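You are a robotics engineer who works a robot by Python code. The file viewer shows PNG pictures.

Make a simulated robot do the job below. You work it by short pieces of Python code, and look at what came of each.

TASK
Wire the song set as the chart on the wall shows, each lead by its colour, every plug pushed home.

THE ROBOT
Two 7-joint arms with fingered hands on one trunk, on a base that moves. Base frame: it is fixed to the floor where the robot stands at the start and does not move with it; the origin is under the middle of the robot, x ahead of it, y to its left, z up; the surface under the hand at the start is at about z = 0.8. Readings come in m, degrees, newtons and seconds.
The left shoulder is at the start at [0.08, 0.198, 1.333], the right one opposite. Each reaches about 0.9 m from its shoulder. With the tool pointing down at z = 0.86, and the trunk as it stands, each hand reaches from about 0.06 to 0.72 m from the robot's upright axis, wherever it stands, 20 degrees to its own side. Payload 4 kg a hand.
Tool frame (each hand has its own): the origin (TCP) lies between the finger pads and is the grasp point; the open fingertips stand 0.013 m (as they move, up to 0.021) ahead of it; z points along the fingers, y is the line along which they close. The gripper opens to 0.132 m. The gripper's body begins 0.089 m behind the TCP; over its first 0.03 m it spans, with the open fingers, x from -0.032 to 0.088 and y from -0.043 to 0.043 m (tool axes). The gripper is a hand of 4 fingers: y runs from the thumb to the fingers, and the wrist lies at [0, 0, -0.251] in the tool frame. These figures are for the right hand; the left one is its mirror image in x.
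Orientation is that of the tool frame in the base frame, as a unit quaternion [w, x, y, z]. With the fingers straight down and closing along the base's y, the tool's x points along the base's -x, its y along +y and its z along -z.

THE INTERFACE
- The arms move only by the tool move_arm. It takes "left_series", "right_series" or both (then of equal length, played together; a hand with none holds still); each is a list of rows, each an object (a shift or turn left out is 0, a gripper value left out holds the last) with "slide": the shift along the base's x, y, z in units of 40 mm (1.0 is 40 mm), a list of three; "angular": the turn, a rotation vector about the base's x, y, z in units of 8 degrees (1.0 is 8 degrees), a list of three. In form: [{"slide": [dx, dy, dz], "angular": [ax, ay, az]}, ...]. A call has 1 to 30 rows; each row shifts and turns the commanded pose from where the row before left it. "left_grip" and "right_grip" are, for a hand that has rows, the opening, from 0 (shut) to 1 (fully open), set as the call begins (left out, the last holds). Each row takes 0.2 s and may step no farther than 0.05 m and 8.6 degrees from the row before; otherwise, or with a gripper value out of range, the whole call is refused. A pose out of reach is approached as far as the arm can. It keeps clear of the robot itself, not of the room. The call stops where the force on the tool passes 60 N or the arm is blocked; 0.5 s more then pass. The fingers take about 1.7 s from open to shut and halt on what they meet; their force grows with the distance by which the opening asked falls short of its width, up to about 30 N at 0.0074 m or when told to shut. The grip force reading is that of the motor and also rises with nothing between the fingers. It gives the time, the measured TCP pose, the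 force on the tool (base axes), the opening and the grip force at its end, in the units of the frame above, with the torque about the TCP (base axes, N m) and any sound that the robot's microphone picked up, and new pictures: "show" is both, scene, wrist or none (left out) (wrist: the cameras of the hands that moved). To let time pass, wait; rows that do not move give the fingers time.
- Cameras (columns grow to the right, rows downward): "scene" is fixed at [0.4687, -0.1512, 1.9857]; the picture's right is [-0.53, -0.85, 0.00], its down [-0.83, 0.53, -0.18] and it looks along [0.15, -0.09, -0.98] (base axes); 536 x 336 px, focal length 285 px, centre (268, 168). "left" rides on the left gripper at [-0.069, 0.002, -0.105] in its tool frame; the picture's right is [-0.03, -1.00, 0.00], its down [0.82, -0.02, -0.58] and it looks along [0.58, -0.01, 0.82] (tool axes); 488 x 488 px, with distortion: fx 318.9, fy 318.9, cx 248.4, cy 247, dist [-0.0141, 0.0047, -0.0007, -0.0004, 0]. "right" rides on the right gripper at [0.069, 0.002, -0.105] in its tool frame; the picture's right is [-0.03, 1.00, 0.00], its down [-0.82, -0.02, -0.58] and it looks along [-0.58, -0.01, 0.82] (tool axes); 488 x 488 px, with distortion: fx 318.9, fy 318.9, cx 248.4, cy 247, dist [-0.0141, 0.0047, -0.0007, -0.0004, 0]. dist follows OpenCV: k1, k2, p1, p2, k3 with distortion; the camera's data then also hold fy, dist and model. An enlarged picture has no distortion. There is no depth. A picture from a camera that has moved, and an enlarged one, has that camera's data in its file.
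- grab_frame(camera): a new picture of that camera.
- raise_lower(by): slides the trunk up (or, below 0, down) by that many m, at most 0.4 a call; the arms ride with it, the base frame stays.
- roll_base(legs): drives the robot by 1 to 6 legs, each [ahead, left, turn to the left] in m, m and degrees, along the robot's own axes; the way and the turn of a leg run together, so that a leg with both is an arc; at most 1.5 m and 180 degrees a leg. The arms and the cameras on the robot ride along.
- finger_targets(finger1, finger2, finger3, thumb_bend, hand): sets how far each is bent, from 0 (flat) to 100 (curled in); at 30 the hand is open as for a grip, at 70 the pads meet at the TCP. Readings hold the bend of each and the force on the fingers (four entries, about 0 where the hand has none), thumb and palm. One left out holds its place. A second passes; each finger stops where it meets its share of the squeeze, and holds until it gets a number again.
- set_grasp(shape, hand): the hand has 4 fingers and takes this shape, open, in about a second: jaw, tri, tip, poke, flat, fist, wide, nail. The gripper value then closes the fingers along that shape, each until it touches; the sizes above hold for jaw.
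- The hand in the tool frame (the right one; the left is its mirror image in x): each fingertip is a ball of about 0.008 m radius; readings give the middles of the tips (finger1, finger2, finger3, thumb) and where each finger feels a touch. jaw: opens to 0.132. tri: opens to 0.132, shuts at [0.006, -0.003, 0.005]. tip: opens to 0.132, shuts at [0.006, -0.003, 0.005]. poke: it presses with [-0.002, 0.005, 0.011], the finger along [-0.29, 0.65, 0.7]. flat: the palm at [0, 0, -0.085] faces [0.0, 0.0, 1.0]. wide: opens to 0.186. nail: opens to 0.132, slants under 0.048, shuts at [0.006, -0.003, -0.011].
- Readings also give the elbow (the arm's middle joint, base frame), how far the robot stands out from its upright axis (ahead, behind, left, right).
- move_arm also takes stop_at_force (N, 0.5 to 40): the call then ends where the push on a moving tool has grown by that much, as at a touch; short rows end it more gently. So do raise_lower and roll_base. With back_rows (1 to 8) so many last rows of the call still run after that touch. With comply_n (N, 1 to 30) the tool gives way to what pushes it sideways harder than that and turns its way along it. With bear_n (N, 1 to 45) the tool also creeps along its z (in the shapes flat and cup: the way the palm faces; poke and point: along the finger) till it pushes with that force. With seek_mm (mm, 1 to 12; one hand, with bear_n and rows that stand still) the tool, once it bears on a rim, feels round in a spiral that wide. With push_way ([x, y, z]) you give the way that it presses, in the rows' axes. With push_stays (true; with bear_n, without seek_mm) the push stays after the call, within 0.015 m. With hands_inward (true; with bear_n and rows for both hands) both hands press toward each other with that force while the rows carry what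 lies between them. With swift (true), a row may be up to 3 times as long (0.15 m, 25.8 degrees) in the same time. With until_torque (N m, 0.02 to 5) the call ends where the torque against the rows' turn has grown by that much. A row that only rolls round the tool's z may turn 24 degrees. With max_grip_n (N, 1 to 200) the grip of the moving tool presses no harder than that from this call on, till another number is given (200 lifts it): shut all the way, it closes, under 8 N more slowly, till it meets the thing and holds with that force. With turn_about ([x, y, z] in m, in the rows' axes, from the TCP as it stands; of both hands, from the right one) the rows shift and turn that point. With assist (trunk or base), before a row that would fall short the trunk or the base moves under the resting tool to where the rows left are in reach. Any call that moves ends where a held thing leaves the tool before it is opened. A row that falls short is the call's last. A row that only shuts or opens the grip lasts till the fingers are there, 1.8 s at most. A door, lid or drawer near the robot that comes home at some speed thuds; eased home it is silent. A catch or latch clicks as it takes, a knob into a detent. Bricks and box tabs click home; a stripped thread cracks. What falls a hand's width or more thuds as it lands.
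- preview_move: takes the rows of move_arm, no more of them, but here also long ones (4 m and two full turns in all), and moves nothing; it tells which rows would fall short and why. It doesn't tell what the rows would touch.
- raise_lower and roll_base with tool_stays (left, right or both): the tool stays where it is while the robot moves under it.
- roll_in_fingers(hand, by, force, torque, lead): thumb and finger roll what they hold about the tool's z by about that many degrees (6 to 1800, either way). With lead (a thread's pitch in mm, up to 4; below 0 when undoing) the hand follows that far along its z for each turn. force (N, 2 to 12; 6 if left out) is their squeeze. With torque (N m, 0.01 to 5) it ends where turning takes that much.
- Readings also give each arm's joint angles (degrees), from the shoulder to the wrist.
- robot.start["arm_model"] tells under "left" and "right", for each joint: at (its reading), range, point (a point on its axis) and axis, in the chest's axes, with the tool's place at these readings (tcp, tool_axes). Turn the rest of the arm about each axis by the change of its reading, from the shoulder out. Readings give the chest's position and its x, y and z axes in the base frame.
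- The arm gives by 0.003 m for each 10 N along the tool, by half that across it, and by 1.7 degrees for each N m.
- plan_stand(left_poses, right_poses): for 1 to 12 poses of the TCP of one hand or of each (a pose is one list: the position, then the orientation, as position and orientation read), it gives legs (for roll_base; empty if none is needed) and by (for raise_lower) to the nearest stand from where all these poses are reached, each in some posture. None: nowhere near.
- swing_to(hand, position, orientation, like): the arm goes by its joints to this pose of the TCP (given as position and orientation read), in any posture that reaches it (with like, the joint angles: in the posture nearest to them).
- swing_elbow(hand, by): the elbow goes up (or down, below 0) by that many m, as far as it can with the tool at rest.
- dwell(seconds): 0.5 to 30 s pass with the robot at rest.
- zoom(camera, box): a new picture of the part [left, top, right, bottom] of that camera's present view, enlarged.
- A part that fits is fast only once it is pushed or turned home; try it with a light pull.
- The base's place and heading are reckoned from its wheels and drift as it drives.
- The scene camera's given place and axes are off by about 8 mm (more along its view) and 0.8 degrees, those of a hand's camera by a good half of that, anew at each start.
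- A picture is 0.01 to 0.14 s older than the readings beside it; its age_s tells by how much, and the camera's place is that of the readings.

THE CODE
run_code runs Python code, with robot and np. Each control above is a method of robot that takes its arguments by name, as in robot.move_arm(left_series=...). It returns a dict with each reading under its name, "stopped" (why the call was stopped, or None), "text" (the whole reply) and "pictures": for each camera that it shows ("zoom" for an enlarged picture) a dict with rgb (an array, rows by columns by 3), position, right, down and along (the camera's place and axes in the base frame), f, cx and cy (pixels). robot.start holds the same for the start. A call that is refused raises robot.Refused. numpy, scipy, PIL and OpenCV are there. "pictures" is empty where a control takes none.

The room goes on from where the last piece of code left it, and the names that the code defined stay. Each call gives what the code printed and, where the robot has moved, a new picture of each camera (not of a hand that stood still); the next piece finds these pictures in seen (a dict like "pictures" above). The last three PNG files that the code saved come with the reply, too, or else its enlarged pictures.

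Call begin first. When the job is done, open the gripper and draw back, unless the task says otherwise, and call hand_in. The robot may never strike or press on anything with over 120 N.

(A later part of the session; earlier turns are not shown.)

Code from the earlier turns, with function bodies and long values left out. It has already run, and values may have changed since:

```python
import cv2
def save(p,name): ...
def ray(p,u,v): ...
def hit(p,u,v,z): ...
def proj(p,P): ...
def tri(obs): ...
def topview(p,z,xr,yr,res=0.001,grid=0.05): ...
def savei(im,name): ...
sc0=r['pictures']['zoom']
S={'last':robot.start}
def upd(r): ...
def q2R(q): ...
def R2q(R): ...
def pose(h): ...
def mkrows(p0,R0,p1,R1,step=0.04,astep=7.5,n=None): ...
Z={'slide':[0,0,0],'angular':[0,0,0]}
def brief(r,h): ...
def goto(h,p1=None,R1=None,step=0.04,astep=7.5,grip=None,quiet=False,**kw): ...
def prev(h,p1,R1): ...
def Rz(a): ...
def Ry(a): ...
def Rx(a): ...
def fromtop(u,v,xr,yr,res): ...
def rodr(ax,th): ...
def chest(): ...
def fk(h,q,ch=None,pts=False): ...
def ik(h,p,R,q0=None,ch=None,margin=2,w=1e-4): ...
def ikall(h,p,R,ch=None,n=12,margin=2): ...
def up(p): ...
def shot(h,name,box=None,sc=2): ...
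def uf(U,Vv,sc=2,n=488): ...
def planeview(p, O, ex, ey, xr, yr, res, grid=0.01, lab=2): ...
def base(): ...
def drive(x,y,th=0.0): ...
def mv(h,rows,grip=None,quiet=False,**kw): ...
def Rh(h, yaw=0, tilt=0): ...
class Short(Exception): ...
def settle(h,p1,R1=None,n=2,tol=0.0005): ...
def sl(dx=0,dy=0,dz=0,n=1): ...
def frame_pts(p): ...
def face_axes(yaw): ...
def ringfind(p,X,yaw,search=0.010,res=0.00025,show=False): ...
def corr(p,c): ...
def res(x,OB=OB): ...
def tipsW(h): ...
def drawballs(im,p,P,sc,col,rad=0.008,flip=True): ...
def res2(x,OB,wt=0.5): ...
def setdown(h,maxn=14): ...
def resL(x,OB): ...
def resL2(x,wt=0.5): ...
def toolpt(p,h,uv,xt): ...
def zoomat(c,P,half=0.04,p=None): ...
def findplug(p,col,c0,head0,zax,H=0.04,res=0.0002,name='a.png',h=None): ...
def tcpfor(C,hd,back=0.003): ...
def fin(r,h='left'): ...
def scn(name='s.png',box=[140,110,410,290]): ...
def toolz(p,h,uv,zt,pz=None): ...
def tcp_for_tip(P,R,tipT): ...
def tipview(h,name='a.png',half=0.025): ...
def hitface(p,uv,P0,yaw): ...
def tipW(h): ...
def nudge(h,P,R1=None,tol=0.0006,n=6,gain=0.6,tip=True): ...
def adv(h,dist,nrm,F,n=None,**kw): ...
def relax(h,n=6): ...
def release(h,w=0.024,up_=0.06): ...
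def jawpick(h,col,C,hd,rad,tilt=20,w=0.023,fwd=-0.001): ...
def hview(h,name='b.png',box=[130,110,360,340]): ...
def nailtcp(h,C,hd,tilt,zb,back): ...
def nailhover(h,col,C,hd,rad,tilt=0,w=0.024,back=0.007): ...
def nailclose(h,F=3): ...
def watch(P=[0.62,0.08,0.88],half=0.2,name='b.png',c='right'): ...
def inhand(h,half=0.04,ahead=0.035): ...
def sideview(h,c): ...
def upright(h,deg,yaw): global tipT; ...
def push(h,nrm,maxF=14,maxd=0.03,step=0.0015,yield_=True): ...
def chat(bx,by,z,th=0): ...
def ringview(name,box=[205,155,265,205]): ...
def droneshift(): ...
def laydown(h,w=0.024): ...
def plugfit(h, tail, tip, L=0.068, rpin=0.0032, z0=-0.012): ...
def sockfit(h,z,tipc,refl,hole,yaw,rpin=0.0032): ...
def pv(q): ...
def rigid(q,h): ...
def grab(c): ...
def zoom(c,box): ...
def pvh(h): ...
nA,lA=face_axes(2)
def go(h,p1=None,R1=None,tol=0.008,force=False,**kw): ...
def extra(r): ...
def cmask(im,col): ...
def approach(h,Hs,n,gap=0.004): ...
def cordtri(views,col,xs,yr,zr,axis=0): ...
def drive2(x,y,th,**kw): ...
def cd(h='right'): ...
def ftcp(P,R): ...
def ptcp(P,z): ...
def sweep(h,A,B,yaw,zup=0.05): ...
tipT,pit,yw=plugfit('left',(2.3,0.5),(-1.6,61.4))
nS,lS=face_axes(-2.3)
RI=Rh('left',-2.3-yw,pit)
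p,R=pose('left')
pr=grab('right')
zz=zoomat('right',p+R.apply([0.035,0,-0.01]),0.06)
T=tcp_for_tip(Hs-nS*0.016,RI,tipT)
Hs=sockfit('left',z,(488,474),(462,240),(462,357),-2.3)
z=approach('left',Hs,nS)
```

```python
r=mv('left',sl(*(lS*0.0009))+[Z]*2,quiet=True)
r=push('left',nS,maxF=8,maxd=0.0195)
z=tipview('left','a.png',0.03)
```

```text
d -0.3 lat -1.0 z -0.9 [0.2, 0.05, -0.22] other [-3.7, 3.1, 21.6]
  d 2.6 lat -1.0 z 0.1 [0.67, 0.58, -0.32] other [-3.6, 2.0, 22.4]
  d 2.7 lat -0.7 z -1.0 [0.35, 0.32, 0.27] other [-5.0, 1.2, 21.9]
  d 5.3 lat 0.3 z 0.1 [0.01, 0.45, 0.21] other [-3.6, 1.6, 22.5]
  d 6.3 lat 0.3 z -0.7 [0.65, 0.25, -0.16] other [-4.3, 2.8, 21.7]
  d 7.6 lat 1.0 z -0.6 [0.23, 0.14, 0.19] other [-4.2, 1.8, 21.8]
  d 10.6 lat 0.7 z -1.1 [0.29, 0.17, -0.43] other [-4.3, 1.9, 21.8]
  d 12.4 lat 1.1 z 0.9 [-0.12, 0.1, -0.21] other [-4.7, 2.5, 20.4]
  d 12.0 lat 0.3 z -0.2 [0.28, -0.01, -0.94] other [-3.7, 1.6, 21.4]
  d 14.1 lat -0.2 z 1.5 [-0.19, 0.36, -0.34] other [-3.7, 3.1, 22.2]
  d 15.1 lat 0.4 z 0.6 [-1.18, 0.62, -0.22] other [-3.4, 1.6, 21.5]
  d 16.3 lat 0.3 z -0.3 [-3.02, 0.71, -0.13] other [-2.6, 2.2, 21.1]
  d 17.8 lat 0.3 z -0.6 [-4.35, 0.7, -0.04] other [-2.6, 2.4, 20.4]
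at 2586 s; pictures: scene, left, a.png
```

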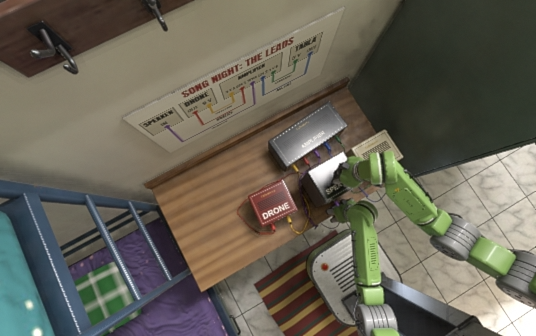

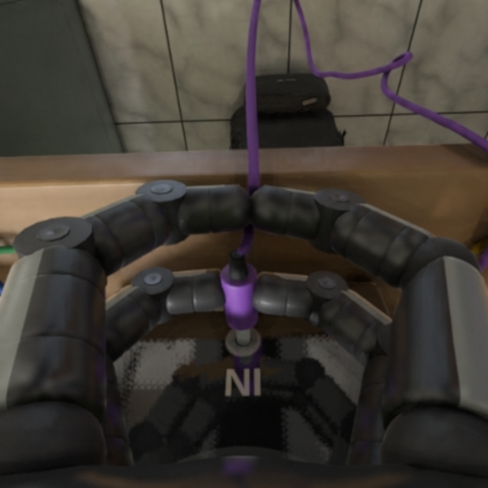

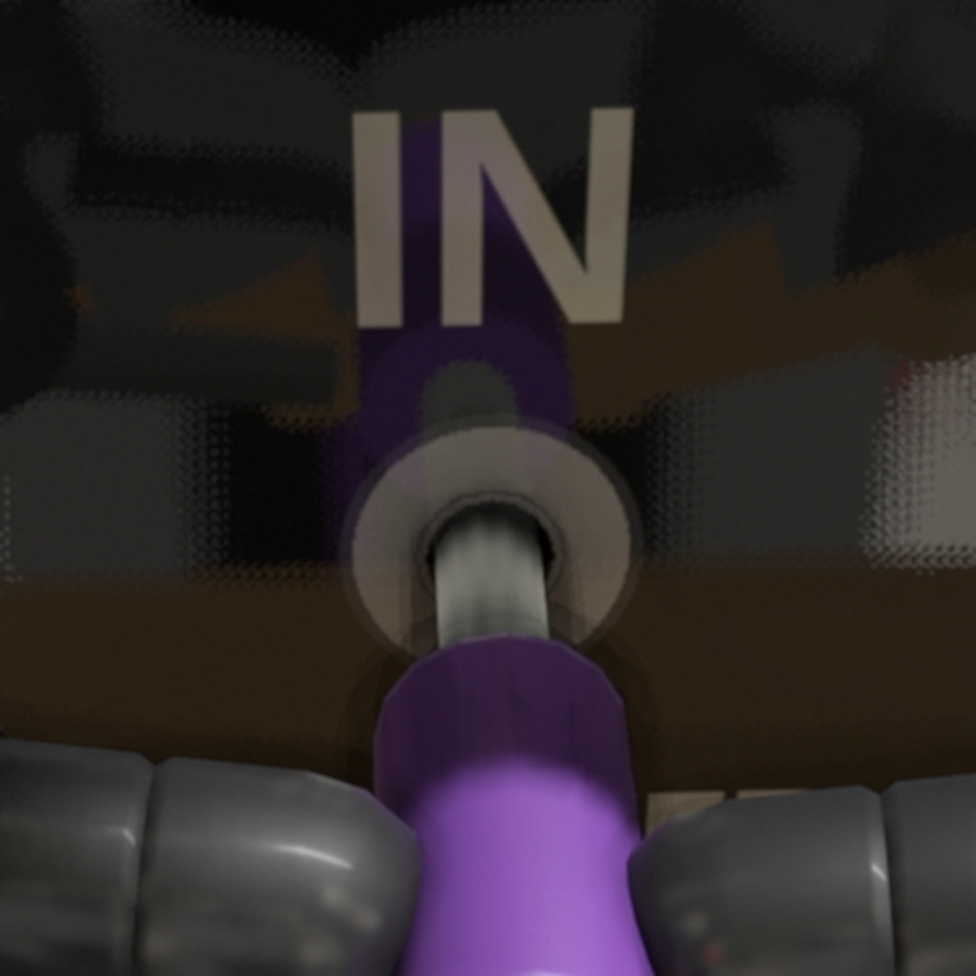

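```python
lat=Rz(-2.3-yw).apply([0,1,0])
for i in range(7):
    p,R=pose('left'); ta=R.apply([0.0185,0,-0.0115])
    F=np.array(r['left_mean force']); dz=float(np.clip(F[2]*0.0001,-0.0003,0.0003)) if abs(F[2])>1.2 else 0.0
    r=mv('left',[{'slide':[0,0,dz/0.04],'angular':[float(a) for a in -lat/8]}]+[Z]*3,turn_about=[float(a) for a in ta],quiet=True)
    p,R=pose('left'); print(i,(p+R.apply([0.0185,0,-0.0115])).round(4),r['left_mean force'],r['left_ft_torque'],r['left_width'],r['stopped'])
    if np.linalg.norm(r['left_mean force'])>9: break
inhand('left')
z=tipview('left','a.png',0.04)
```

```text
0 [ 0.3626 -0.4098  0.8372] [-3.1, -0.38, 0.44] [0.03, -0.07, -0.02] 0.0021 None
1 [ 0.3628 -0.4095  0.8376] [-3.97, -0.39, -0.33] [0.01, -0.02, -0.05] 0.0021 None
2 [ 0.3624 -0.4093  0.8364] [-2.91, 0.49, 0.01] [0.03, -0.04, 0.05] 0.0023 None
3 [ 0.3624 -0.4097  0.8367] [-2.03, 0.69, -1.01] [0.01, 0.04, 0.08] 0.0022 None
4 [ 0.3625 -0.4097  0.8368] [-2.8, 1.07, -1.35] [0.0, 0.05, 0.06] 0.0022 None
5 [ 0.3644 -0.4106  0.8368] [-1.96, 0.08, -1.54] [0.01, 0.04, 0.01] 0.0022 None
6 [ 0.3641 -0.4104  0.836 ] [-2.74, 0.32, -1.58] [0.01, 0.09, 0.04] 0.0022 None
at 2593 s; pictures: scene, left, b.png, a.png
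```

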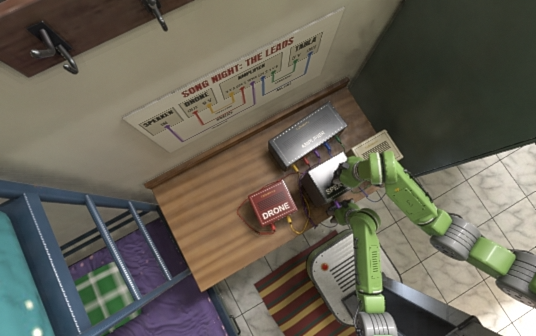

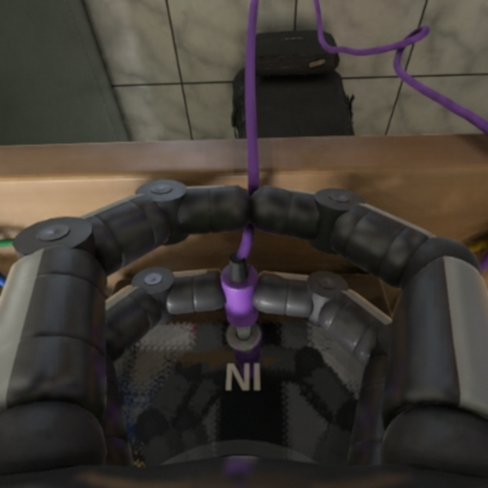

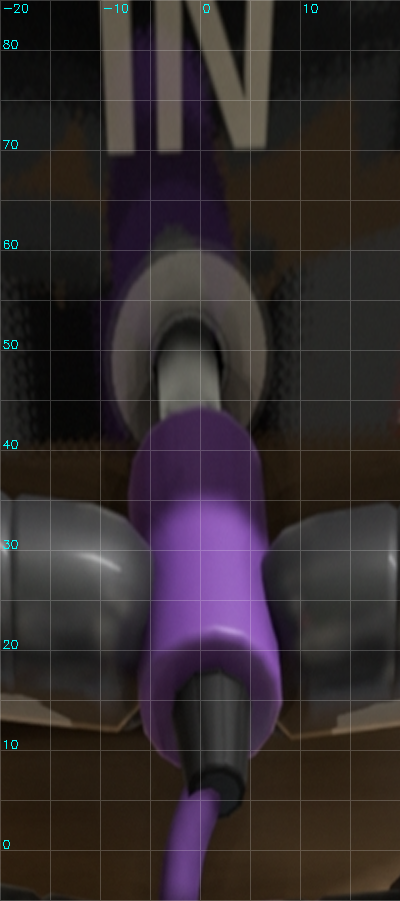

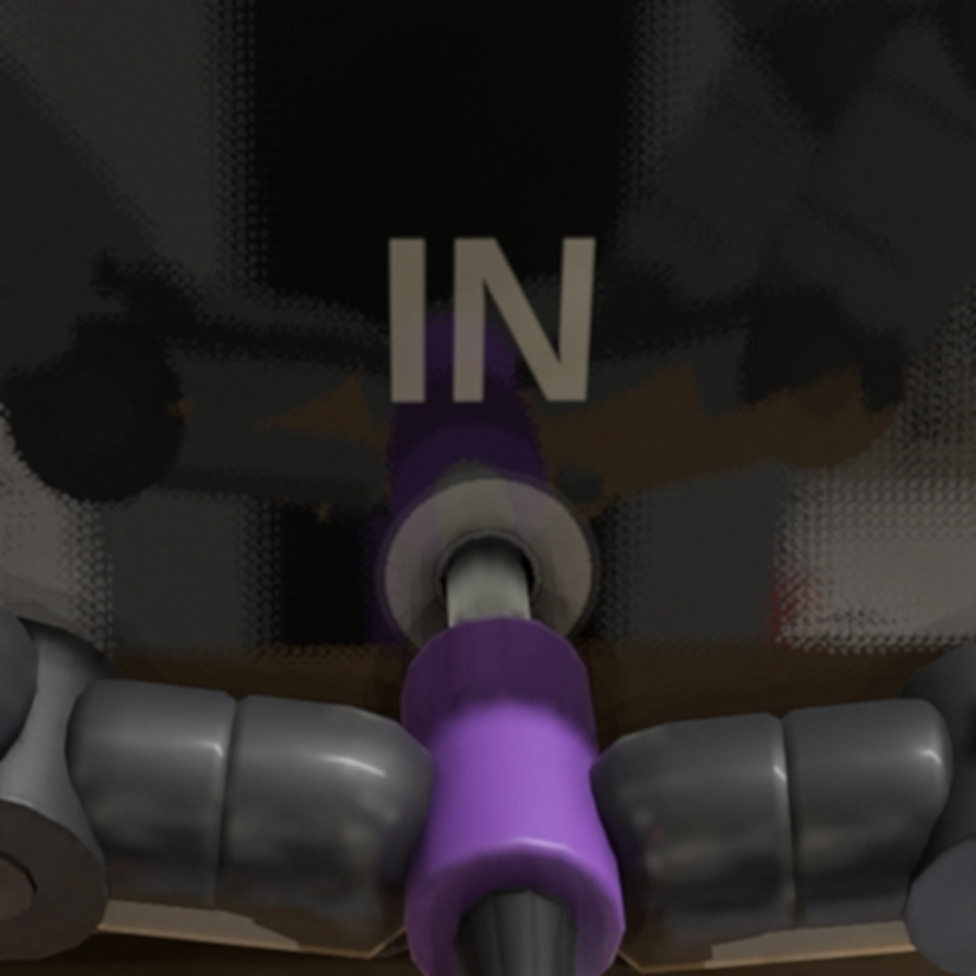

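```python
r=mv('left',sl(dz=0.0006)+[Z]*2,quiet=True)
r=push('left',nS,maxF=16,maxd=0.027)
print(r['left_finger forces'],r['left_touch'])
z=tipview('left','a.png',0.04)
```

```text
d 0.5 lat -0.1 z -0.0 [-5.61, 0.69, -1.44] other [-2.4, 1.9, 20.5]
  d -1.1 lat 1.2 z 2.0 [-7.07, 0.31, -0.61] other [-1.9, 1.9, 20.6]
  d 3.3 lat -0.1 z 1.8 [-5.02, 0.59, -1.27] other [-2.3, 2.3, 22.1]
  d 3.7 lat 0.1 z 1.7 [-6.24, 0.6, -0.76] other [-1.8, 2.2, 20.6]
  d 5.2 lat 0.1 z 1.4 [-8.02, 0.22, -0.6] other [-2.2, 2.9, 20.8]
  d 5.6 lat 0.1 z 1.6 [-10.9, 0.17, 0.49] other [-0.6, 3.0, 21.5]
  d 5.5 lat 0.1 z 2.3 [-13.39, 0.02, 0.43] other [0.0, 3.1, 20.4]
  d 6.0 lat 0.0 z 2.2 [-14.81, 0.26, 0.99] other [0.9, 3.8, 21.1]
  d 6.6 lat -1.4 z 1.5 [-15.8, 1.03, 1.62] other [1.3, 2.8, 21.5]
  d 9.9 lat -1.9 z 1.7 [-13.56, 0.91, 0.89] other [-0.2, 1.5, 21.4]
  d 11.7 lat -1.2 z 1.0 [-11.56, 0.94, 0.04] other [-0.3, 3.6, 21.9]
  d 12.0 lat 0.8 z 2.0 [-13.92, -0.56, 0.96] other [-1.1, 3.3, 22.1]
  d 13.6 lat 0.1 z 1.8 [-13.94, -0.14, 1.3] other [0.0, 3.3, 21.2]
  d 14.8 lat 0.9 z 2.6 [-13.64, 0.08, 0.75] other [-0.8, 3.2, 20.9]
   !! heard: snap
  d 16.5 lat 0.9 z 2.1 [-14.08, -0.7, 1.42] other [-0.2, 2.7, 21.6]
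  d 16.9 lat 0.1 z 1.7 [-13.39, -0.64, 0.29] other [-1.4, 3.4, 21.7]
  d 17.2 lat 0.1 z 1.4 [-16.6, 0.7, 1.78] other [1.3, 3.1, 21.2]
[0.0, 27.4, 29.0, 0.0, 0.0, 0.0] [None, [0.0181, 0.0074, -0.0133], [0.0188, -0.0052, -0.012], None]
at 2606 s; pictures: scene, left, a.png
```

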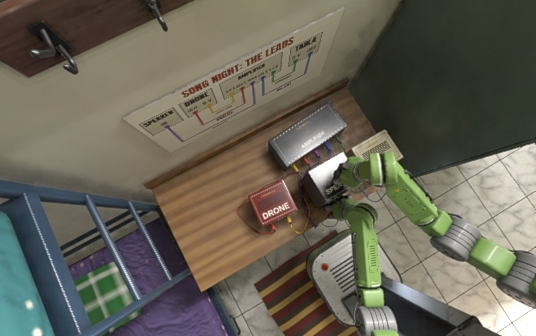

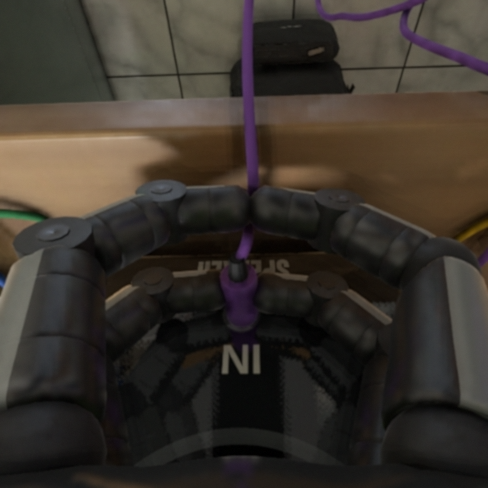

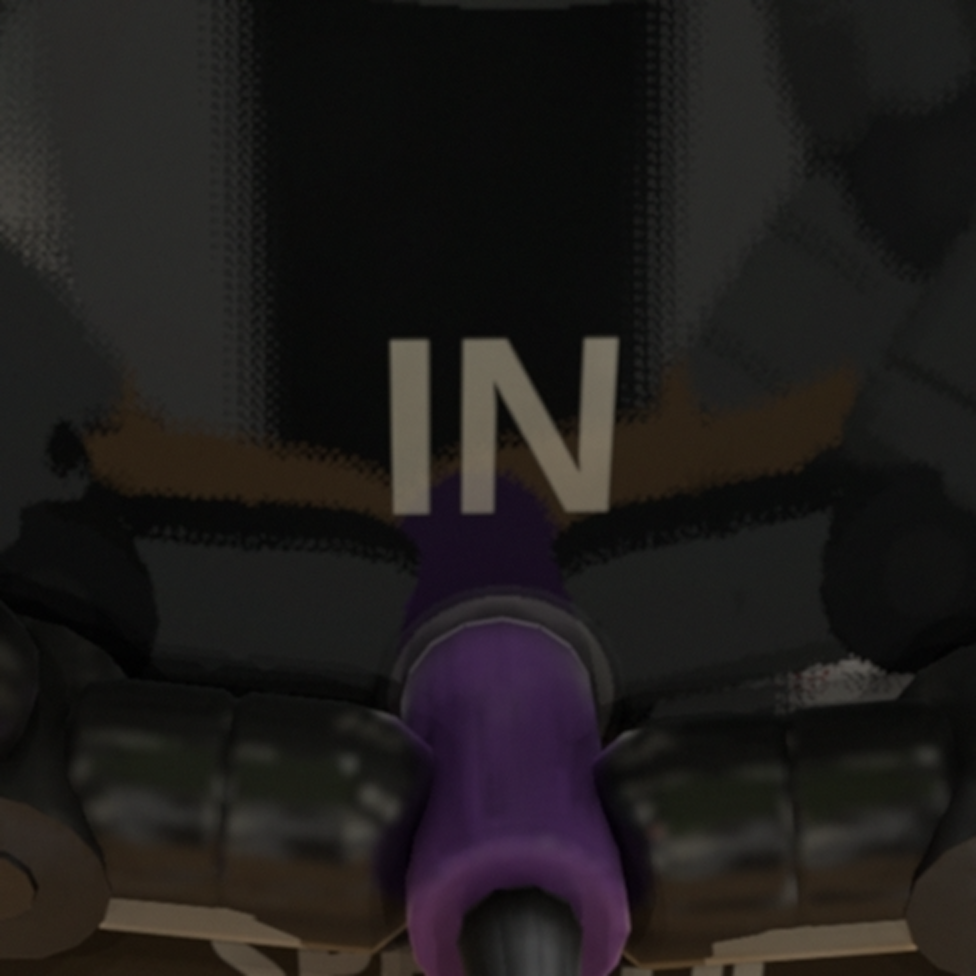

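```python
r=push('left',nS,maxF=19,maxd=0.0045)
relax('left',8)
r=mv('left',[Z]*6,grip=0.03/0.132); fin(r,'left')
hview('left','a.png',[110,110,390,390])
r=mv('left',sl(dx=-0.008,dz=0.03,n=6),stop_at_force=4)
assert not r['stopped']
r=mv('left',sl(dx=-0.05,dz=0.04,n=5),stop_at_force=4)
r=mv('right',sl(dz=0.04,n=5)+[Z])
watch([0.385,-0.412,0.84],0.05,'b.png','left')
```

```text
d 0.8 lat -0.3 z -0.2 [-20.09, 0.12, 3.09] other [2.2, 3.9, 19.9]
  relax [ 0.4294 -0.4145  0.8436] [-12.83, -0.93, -0.67]
  relax [ 0.4311 -0.4139  0.8444] [-5.24, 0.83, -1.66]
  relax [ 0.4309 -0.4139  0.8446] [-3.51, -0.11, -1.46]
  relax [ 0.4306 -0.4141  0.8445] [0.07, 1.82, 0.11]
  left pos [ 0.3656 -0.41    0.8232] F [0.0, 0.7, 0.0] T [-0.03, -0.01, -0.05] w 0.031 gf 0.2 J [-30.4, -6.6, 21.1, 76.0, 146.3, 93.3, 87.1] stopped: None
   mean [0.09, 0.31, 0.21] ff [0.1, 0.0, 0.1, 0.0, 0.1, 0.0] tips [[-0.0177, 0.0235, -0.011], [0.0182, 0.0231, -0.0107], [0.0176, -0.0242, -0.0104], [-0.0182, -0.0225, -0.0115]]
  left pos [ 0.3573 -0.4097  0.8529] F [-0.1, 0.7, 0.3] T [0.01, -0.01, -0.01] w 0.031 gf 0.0 J [-31.0, -10.0, 24.9, 80.8, 143.3, 100.2, 84.1] stopped: None
  left pos [ 0.3075 -0.4101  0.8927] F [-0.4, -0.1, -0.2] T [0.0, 0.0, -0.03] w 0.031 gf 0.0 J [-35.7, -20.3, 31.1, 92.0, 137.3, 110.7, 83.0] stopped: None
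  right pos [ 0.4634 -0.4257  1.0634] F [-0.7, -0.6, 0.0] T [-0.02, -0.01, -0.02] w 0.0001 gf 0.1 J [-20.8, 3.1, 54.2, 62.2, 131.0, 137.5, 25.4] stopped: None
at 2618 s; pictures: scene, right, left, a.png, b.png
```

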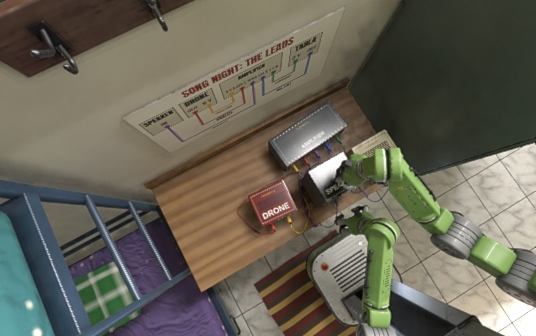

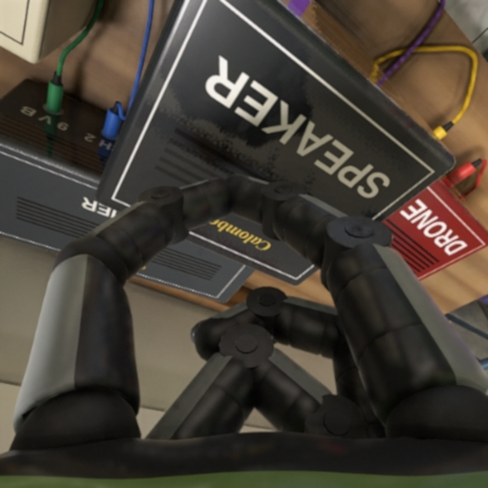

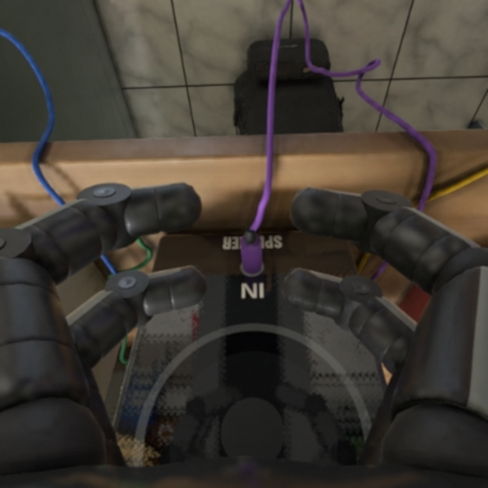

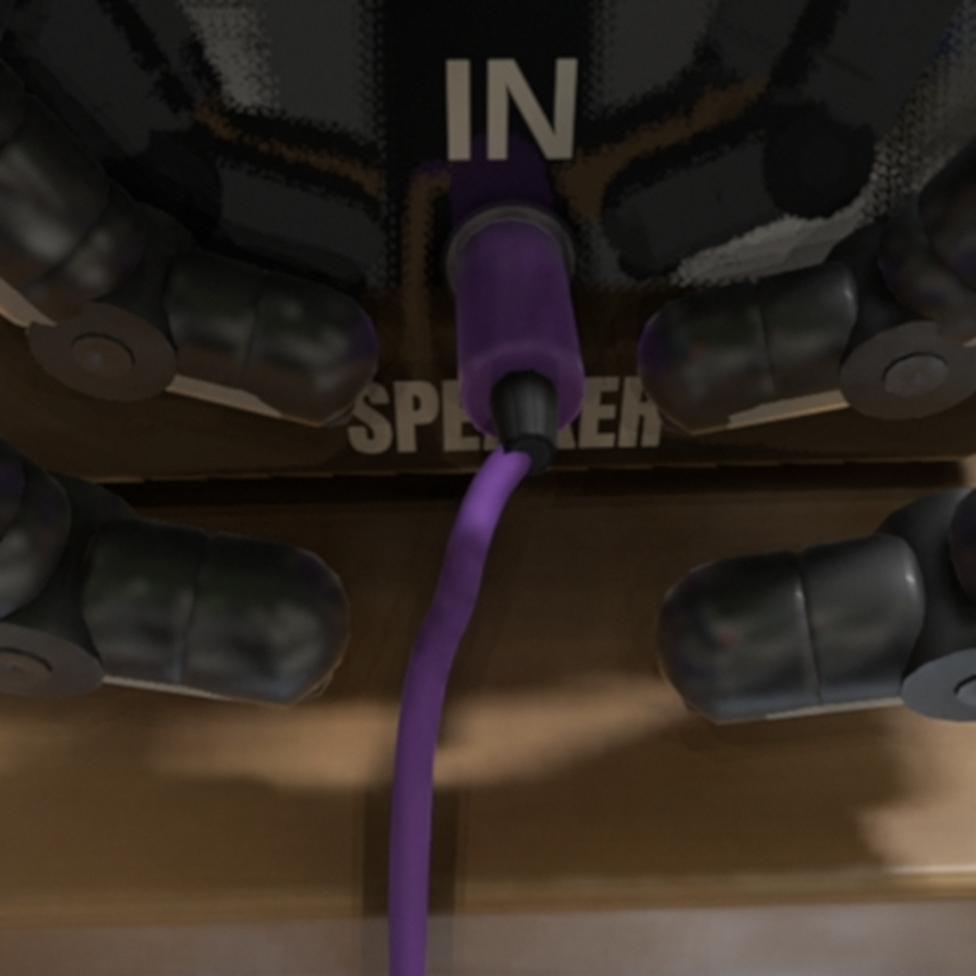

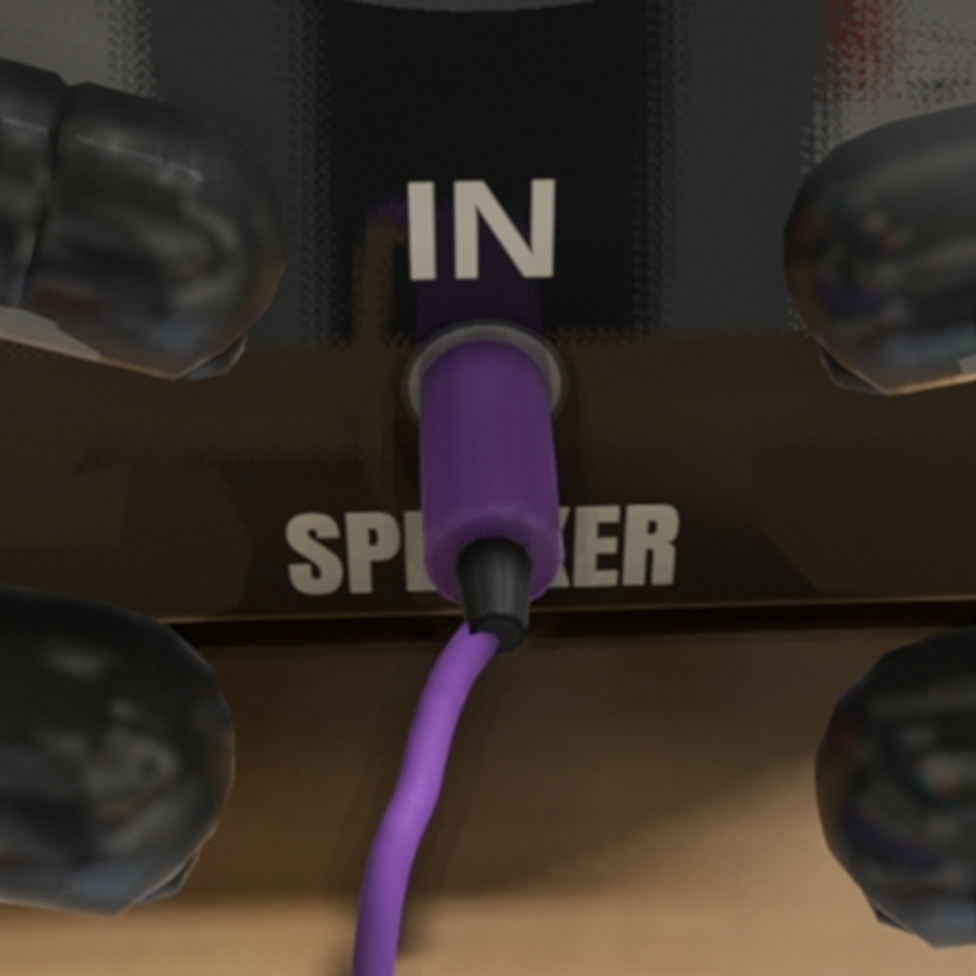

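```python
def plugstrip(h,Ps,yaw):
    n,l=face_axes(yaw); out=[]
    for P in Ps:
        z=zoomat(h,np.array(P)-n*0.012,0.035)
        out.append(planeview(z,np.array(P),-l,n,(-0.018,0.018),(-0.048,0.022),0.00014,0.005))
    return out
go('left',[0.30,-0.36,1.0],Rh('left',-5,12),grip=1.0,step=0.02)
go('left',[0.38,-0.22,1.03],Rh('left',-8,8),step=0.02)
go('left',[0.45,-0.19,1.0],Rh('left',-8,0),step=0.02); mv('left',[Z]*3,quiet=True)
savei(topview(grab('left'),0.84,(0.37,0.52),(-0.28,-0.10),0.00025,0.02),'a.png')
upd(robot.set_grasp(shape='jaw',hand='right'))
go('right',[0.42,-0.42,1.065],Rh('right',0,3),grip=1.0,step=0.02); mv('right',[Z]*3,quiet=True)
A=plugstrip('right',[[0.398,-0.413,0.84]],-2.3)
go('right',[0.41,-0.55,1.065],Rh('right',0,3),step=0.015)
go('right',[0.42,-0.62,1.0],Rh('right',-3,0),step=0.012); mv('right',[Z]*3,quiet=True)
A+=plugstrip('right',[[0.392,-0.603,0.84],[0.389,-0.676,0.84]],-2.5)
savei(np.hstack(A),'b.png')
```

```text
left pos [ 0.2994 -0.3611  0.9992] F [-1.6, -0.4, 0.4] T [-0.02, -0.02, 0.01] w 0.1318 gf 0.0 J [-27.9, -31.4, 49.9, 100.3, 123.5, 137.3, 58.9] stopped: None
   err mm [-0.6 -1.1 -0.8] deg 0.4
  left pos [ 0.3824 -0.2179  1.0296] F [-0.1, 0.0, -0.1] T [0.04, -0.04, -0.02] w 0.1319 gf 0.1 J [1.0, -23.5, 62.8, 80.6, 122.4, 146.3, 22.8] stopped: None
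   err mm [ 2.4  2.1 -0.4] deg 0.32
  left pos [ 0.4468 -0.19    1.0008] F [-0.6, -0.4, -0.1] T [0.0, 0.02, -0.07] w 0.1319 gf 0.0 J [3.7, -0.7, 52.9, 58.7, 123.4, 143.2, 21.3] stopped: None
   err mm [-3.2  0.   0.8] deg 0.45
  right pos [ 0.4202 -0.4216  1.0656] F [-0.1, -0.3, -0.7] T [-0.02, -0.02, 0.01] w 0.1314 gf 0.1 J [-25.6, 0.8, 60.1, 56.6, 113.4, 153.4, 49.9] stopped: None
   err mm [ 0.2 -1.6  0.6] deg 0.57
  right pos [ 0.4099 -0.5521  1.0643] F [-0.2, -0.5, -0.5] T [-0.04, -0.04, 0.01] w 0.1314 gf 0.1 J [-9.4, -16.1, 74.3, 58.1, 118.1, 149.4, 38.4] stopped: None
   err mm [-0.1 -2.1 -0.7] deg 0.48
  right pos [ 0.4197 -0.6177  1.    ] F [0.1, 0.4, 0.3] T [0.03, 0.02, -0.01] w 0.1314 gf 0.1 J [0.3, -10.7, 61.9, 57.9, 126.2, 140.2, 38.9] stopped: None
   err mm [-0.3  2.3  0. ] deg 0.27
at 2634 s; pictures: scene, right, left, a.png, b.png
```

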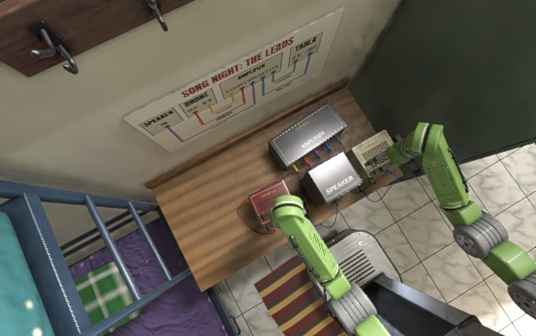

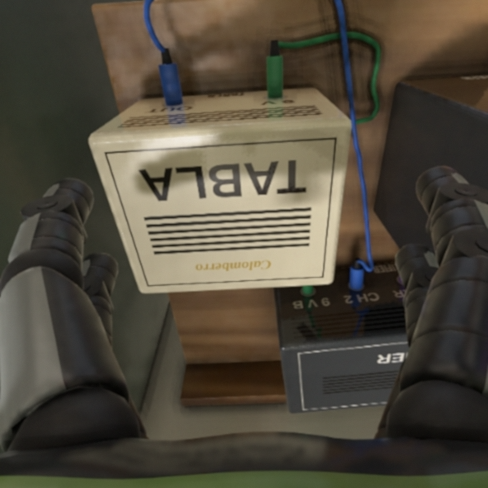

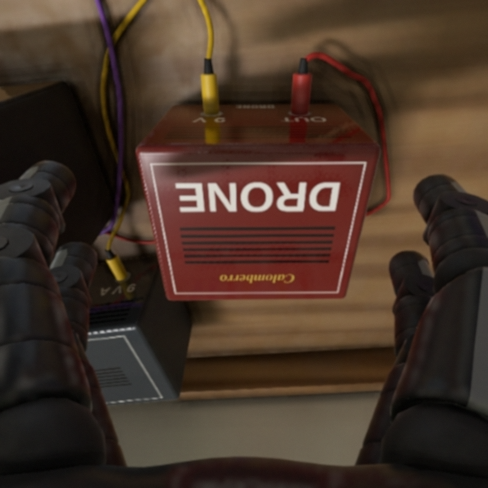

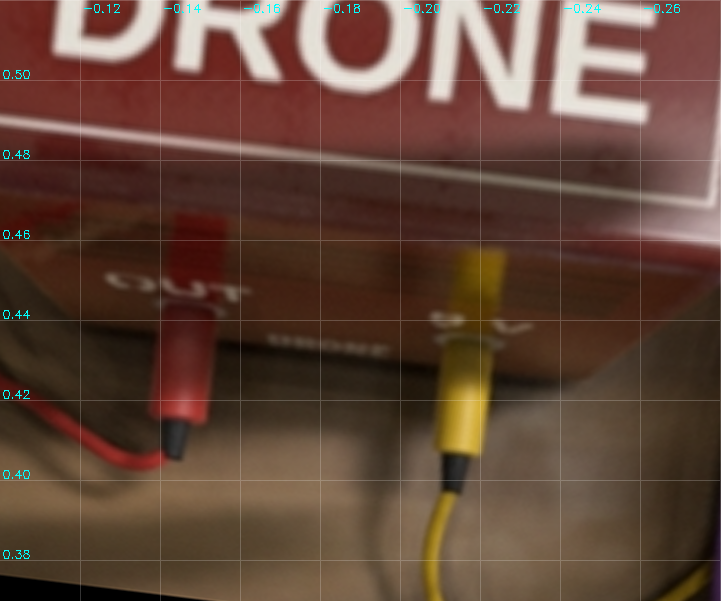

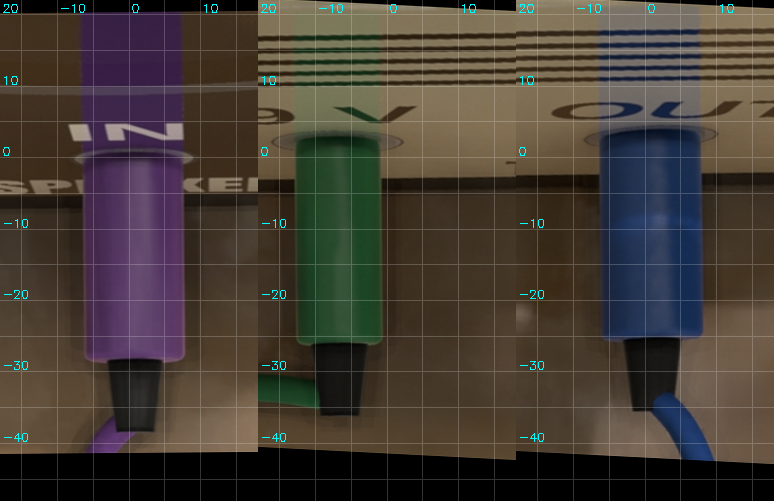

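```python
A=plugstrip('left',[[0.443,-0.148,0.84],[0.434,-0.217,0.84]],-8)
savei(np.hstack(A),'a.png')
go('left',[0.42,-0.17,1.10],Rh('left',-5,20),step=0.02)
go('right',[0.44,-0.58,1.08],Rh('right',0,8),step=0.015)
r=drive2(0.01,-0.41,0)
go('right',[0.615,-0.47,1.06],Rh('right',2,0),step=0.012,stop_at_force=3); mv('right',[Z]*3,quiet=True)
A=plugstrip('right',[np.array([0.597,-0.461,0.841])+lA*(0.11-0.055*k) for k in range(5)],2)
savei(np.hstack(A),'b.png')
```

```text
left pos [ 0.4165 -0.1705  1.0985] F [-0.1, 0.4, 0.7] T [0.01, 0.03, 0.01] w 0.1319 gf 0.0 J [10.2, -18.9, 60.6, 88.3, 129.2, 143.4, 21.2] stopped: None
   err mm [-3.5 -0.5 -1.5] deg 0.36
  right pos [ 0.4386 -0.5791  1.0799] F [-0.2, 0.0, -0.6] T [-0.02, -0.04, 0.0] w 0.1314 gf 0.0 J [-5.3, -12.5, 71.1, 61.4, 120.7, 145.8, 36.6] stopped: None
   err mm [-1.4  0.9 -0.1] deg 0.29
base [0.0083, -0.4143, 0.1] None [0.515, -0.1584, 1.098] [0.5378, -0.5674, 1.0783]
  right pos [ 0.6115 -0.4711  1.0598] F [-0.7, 0.5, -0.3] T [0.02, -0.01, -0.03] w 0.1314 gf 0.0 J [-14.5, 23.1, 45.8, 40.4, 125.9, 139.8, 48.9] stopped: None
   err mm [-3.5 -1.1 -0.2] deg 0.42
at 2647 s; pictures: scene, right, left, a.png, b.png
```

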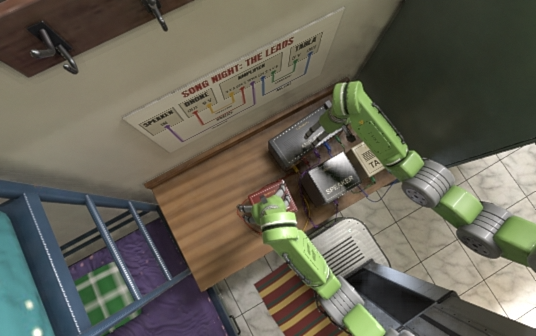

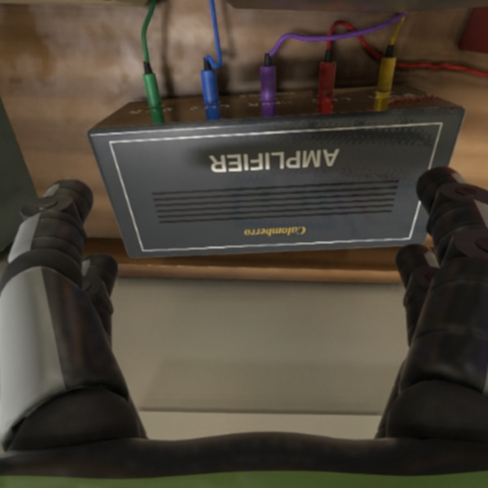

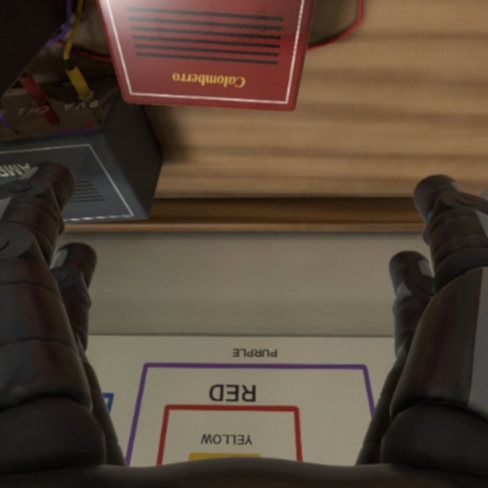

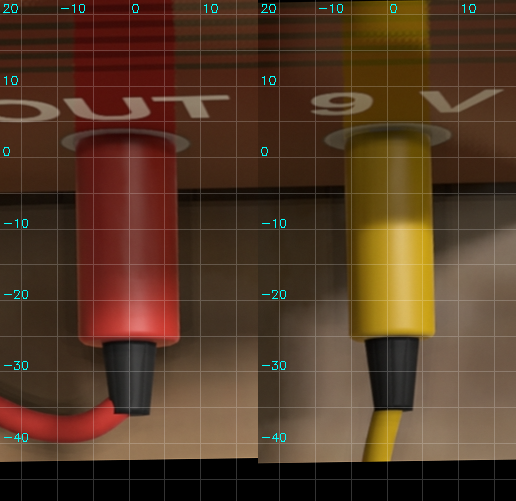

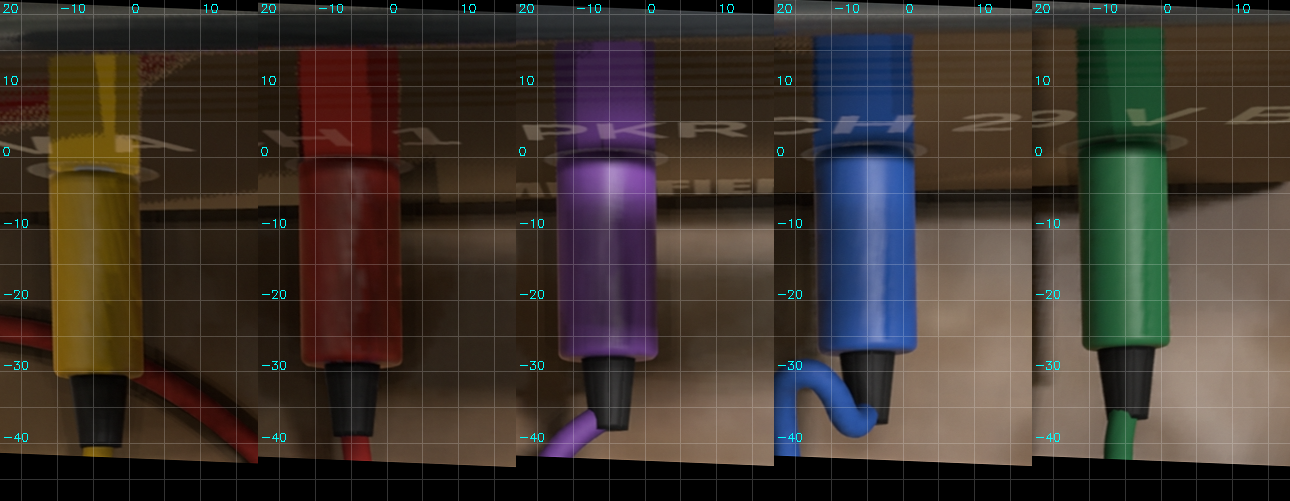

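```python
go('right',[0.50,-0.52,1.11],Rh('right',0,15),step=0.02)
upd(robot.set_grasp(shape='jaw',hand='left'))
r=drive2(-0.30,-0.40,0)
upd(robot.dwell(seconds=3))
print(S['last']['left_width'],S['last']['right_width'],S['last']['left_position'],S['last']['right_position'])
now=zoom('scene',[230,85,420,250])
a=topview(sc0,0.93,(0.28,0.80),(-0.78,-0.05),0.001,0.05); b=topview(now,0.93,(0.28,0.80),(-0.78,-0.05),0.001,0.05)
savei(np.vstack([a,b]),'a.png')
scn('s.png',[225,85,425,255])
zc=zoom('scene',[115,5,355,160]); savei(cv2.resize(zc['rgb'],None,fx=2,fy=2,interpolation=cv2.INTER_CUBIC),'b.png')
```

```text
right pos [ 0.5003 -0.5195  1.1125] F [0.4, 0.1, -0.4] T [0.0, 0.04, -0.01] w 0.1314 gf 0.1 J [-13.6, -22.1, 74.5, 75.1, 116.1, 148.3, 41.6] stopped: None
   err mm [0.3 0.5 2.5] deg 0.41
base [-0.2959, -0.4036, 0.3] None [0.2034, -0.1463, 1.1005] [0.1935, -0.5067, 1.112]
0.1319 0.1314 [0.2061, -0.1456, 1.0992] [0.1963, -0.5071, 1.1128]
at 2655 s; pictures: scene, right, left, a.png, s.png, b.png
```

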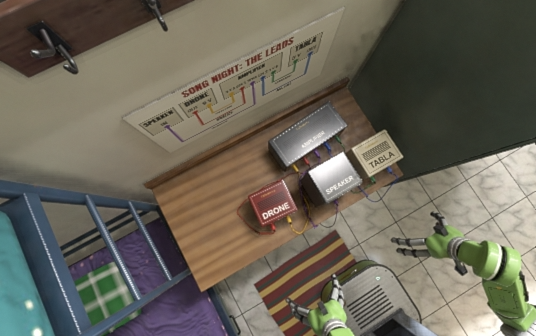

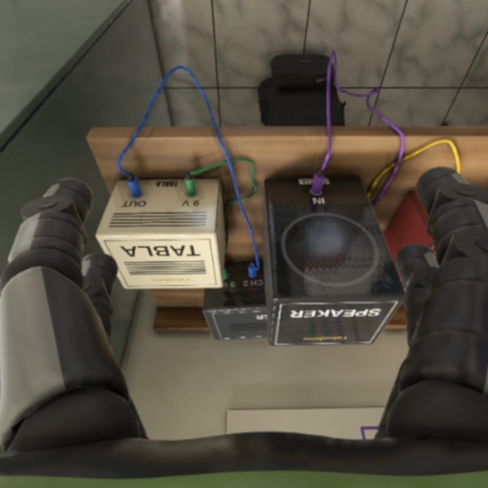

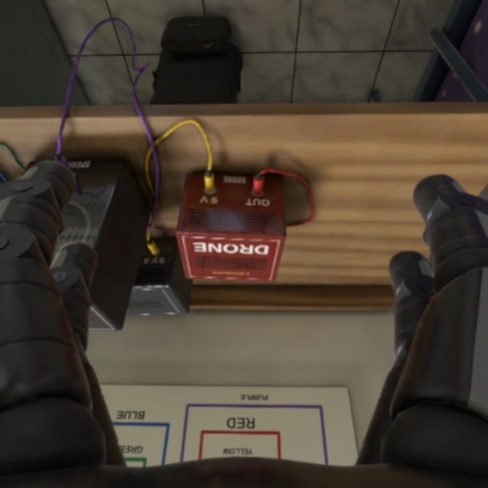

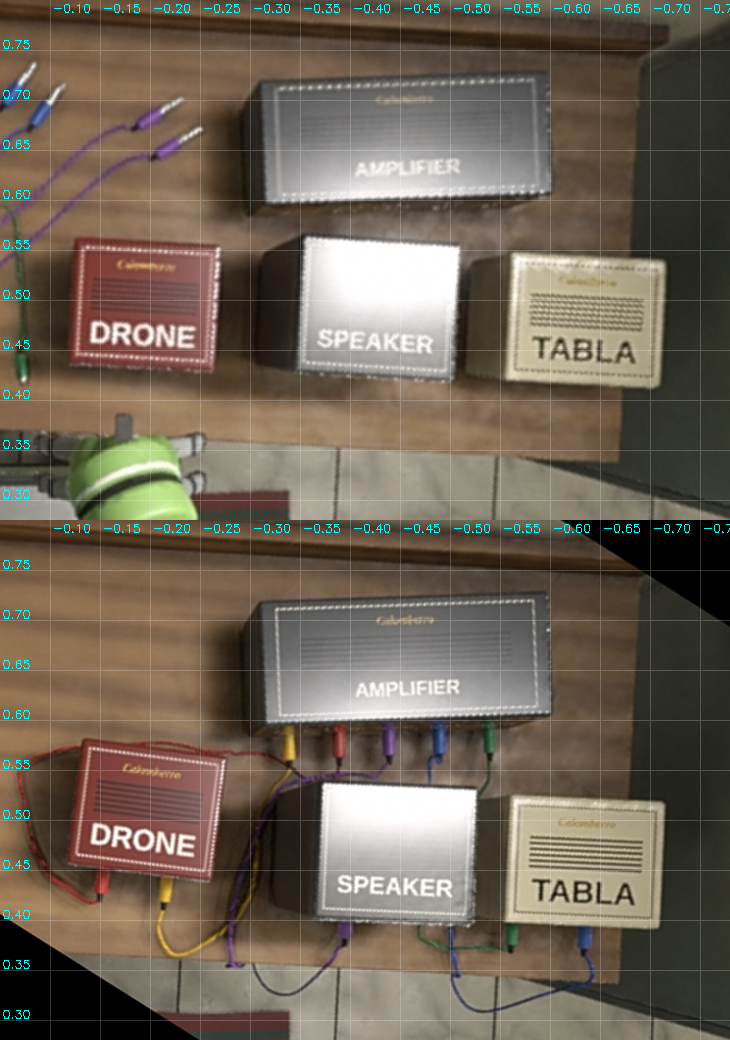

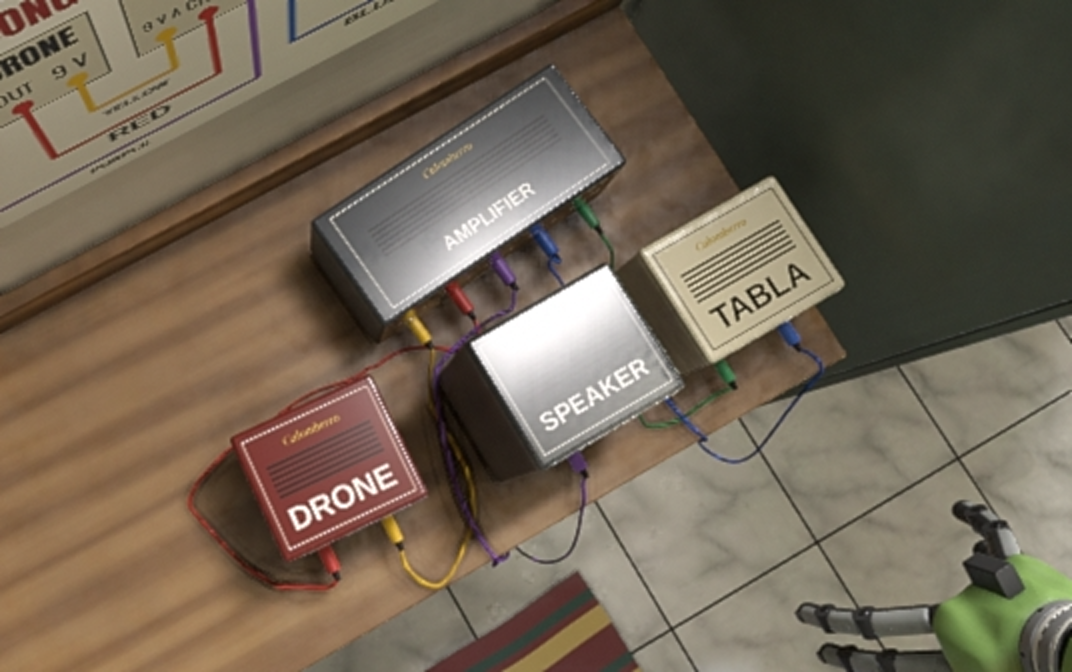

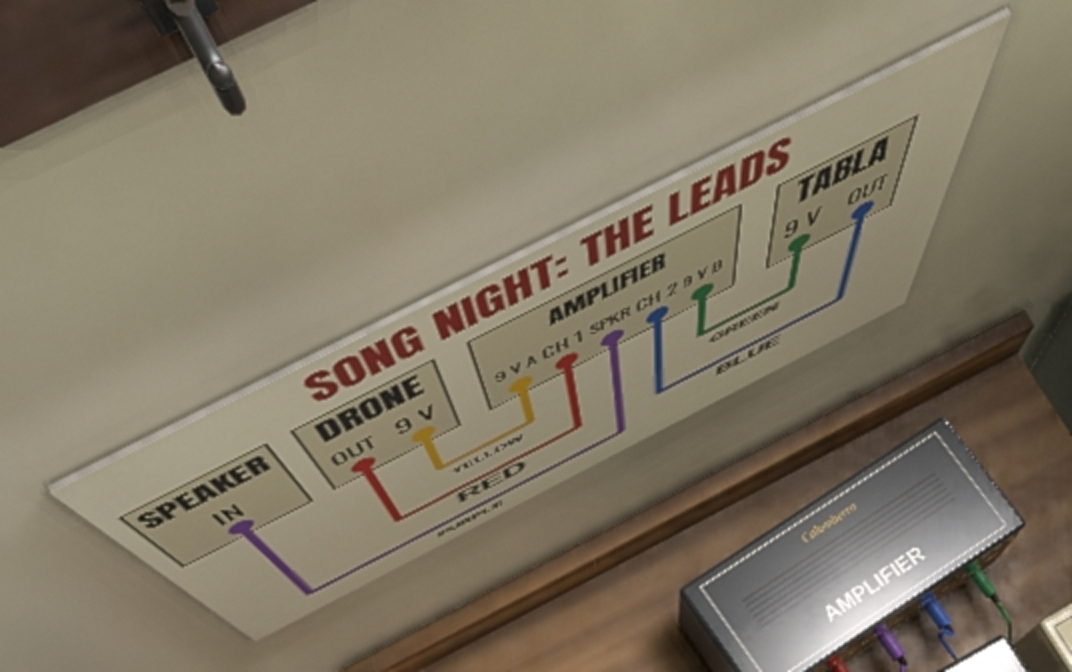

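Request:
hand_in()

```text
Handed in.
```

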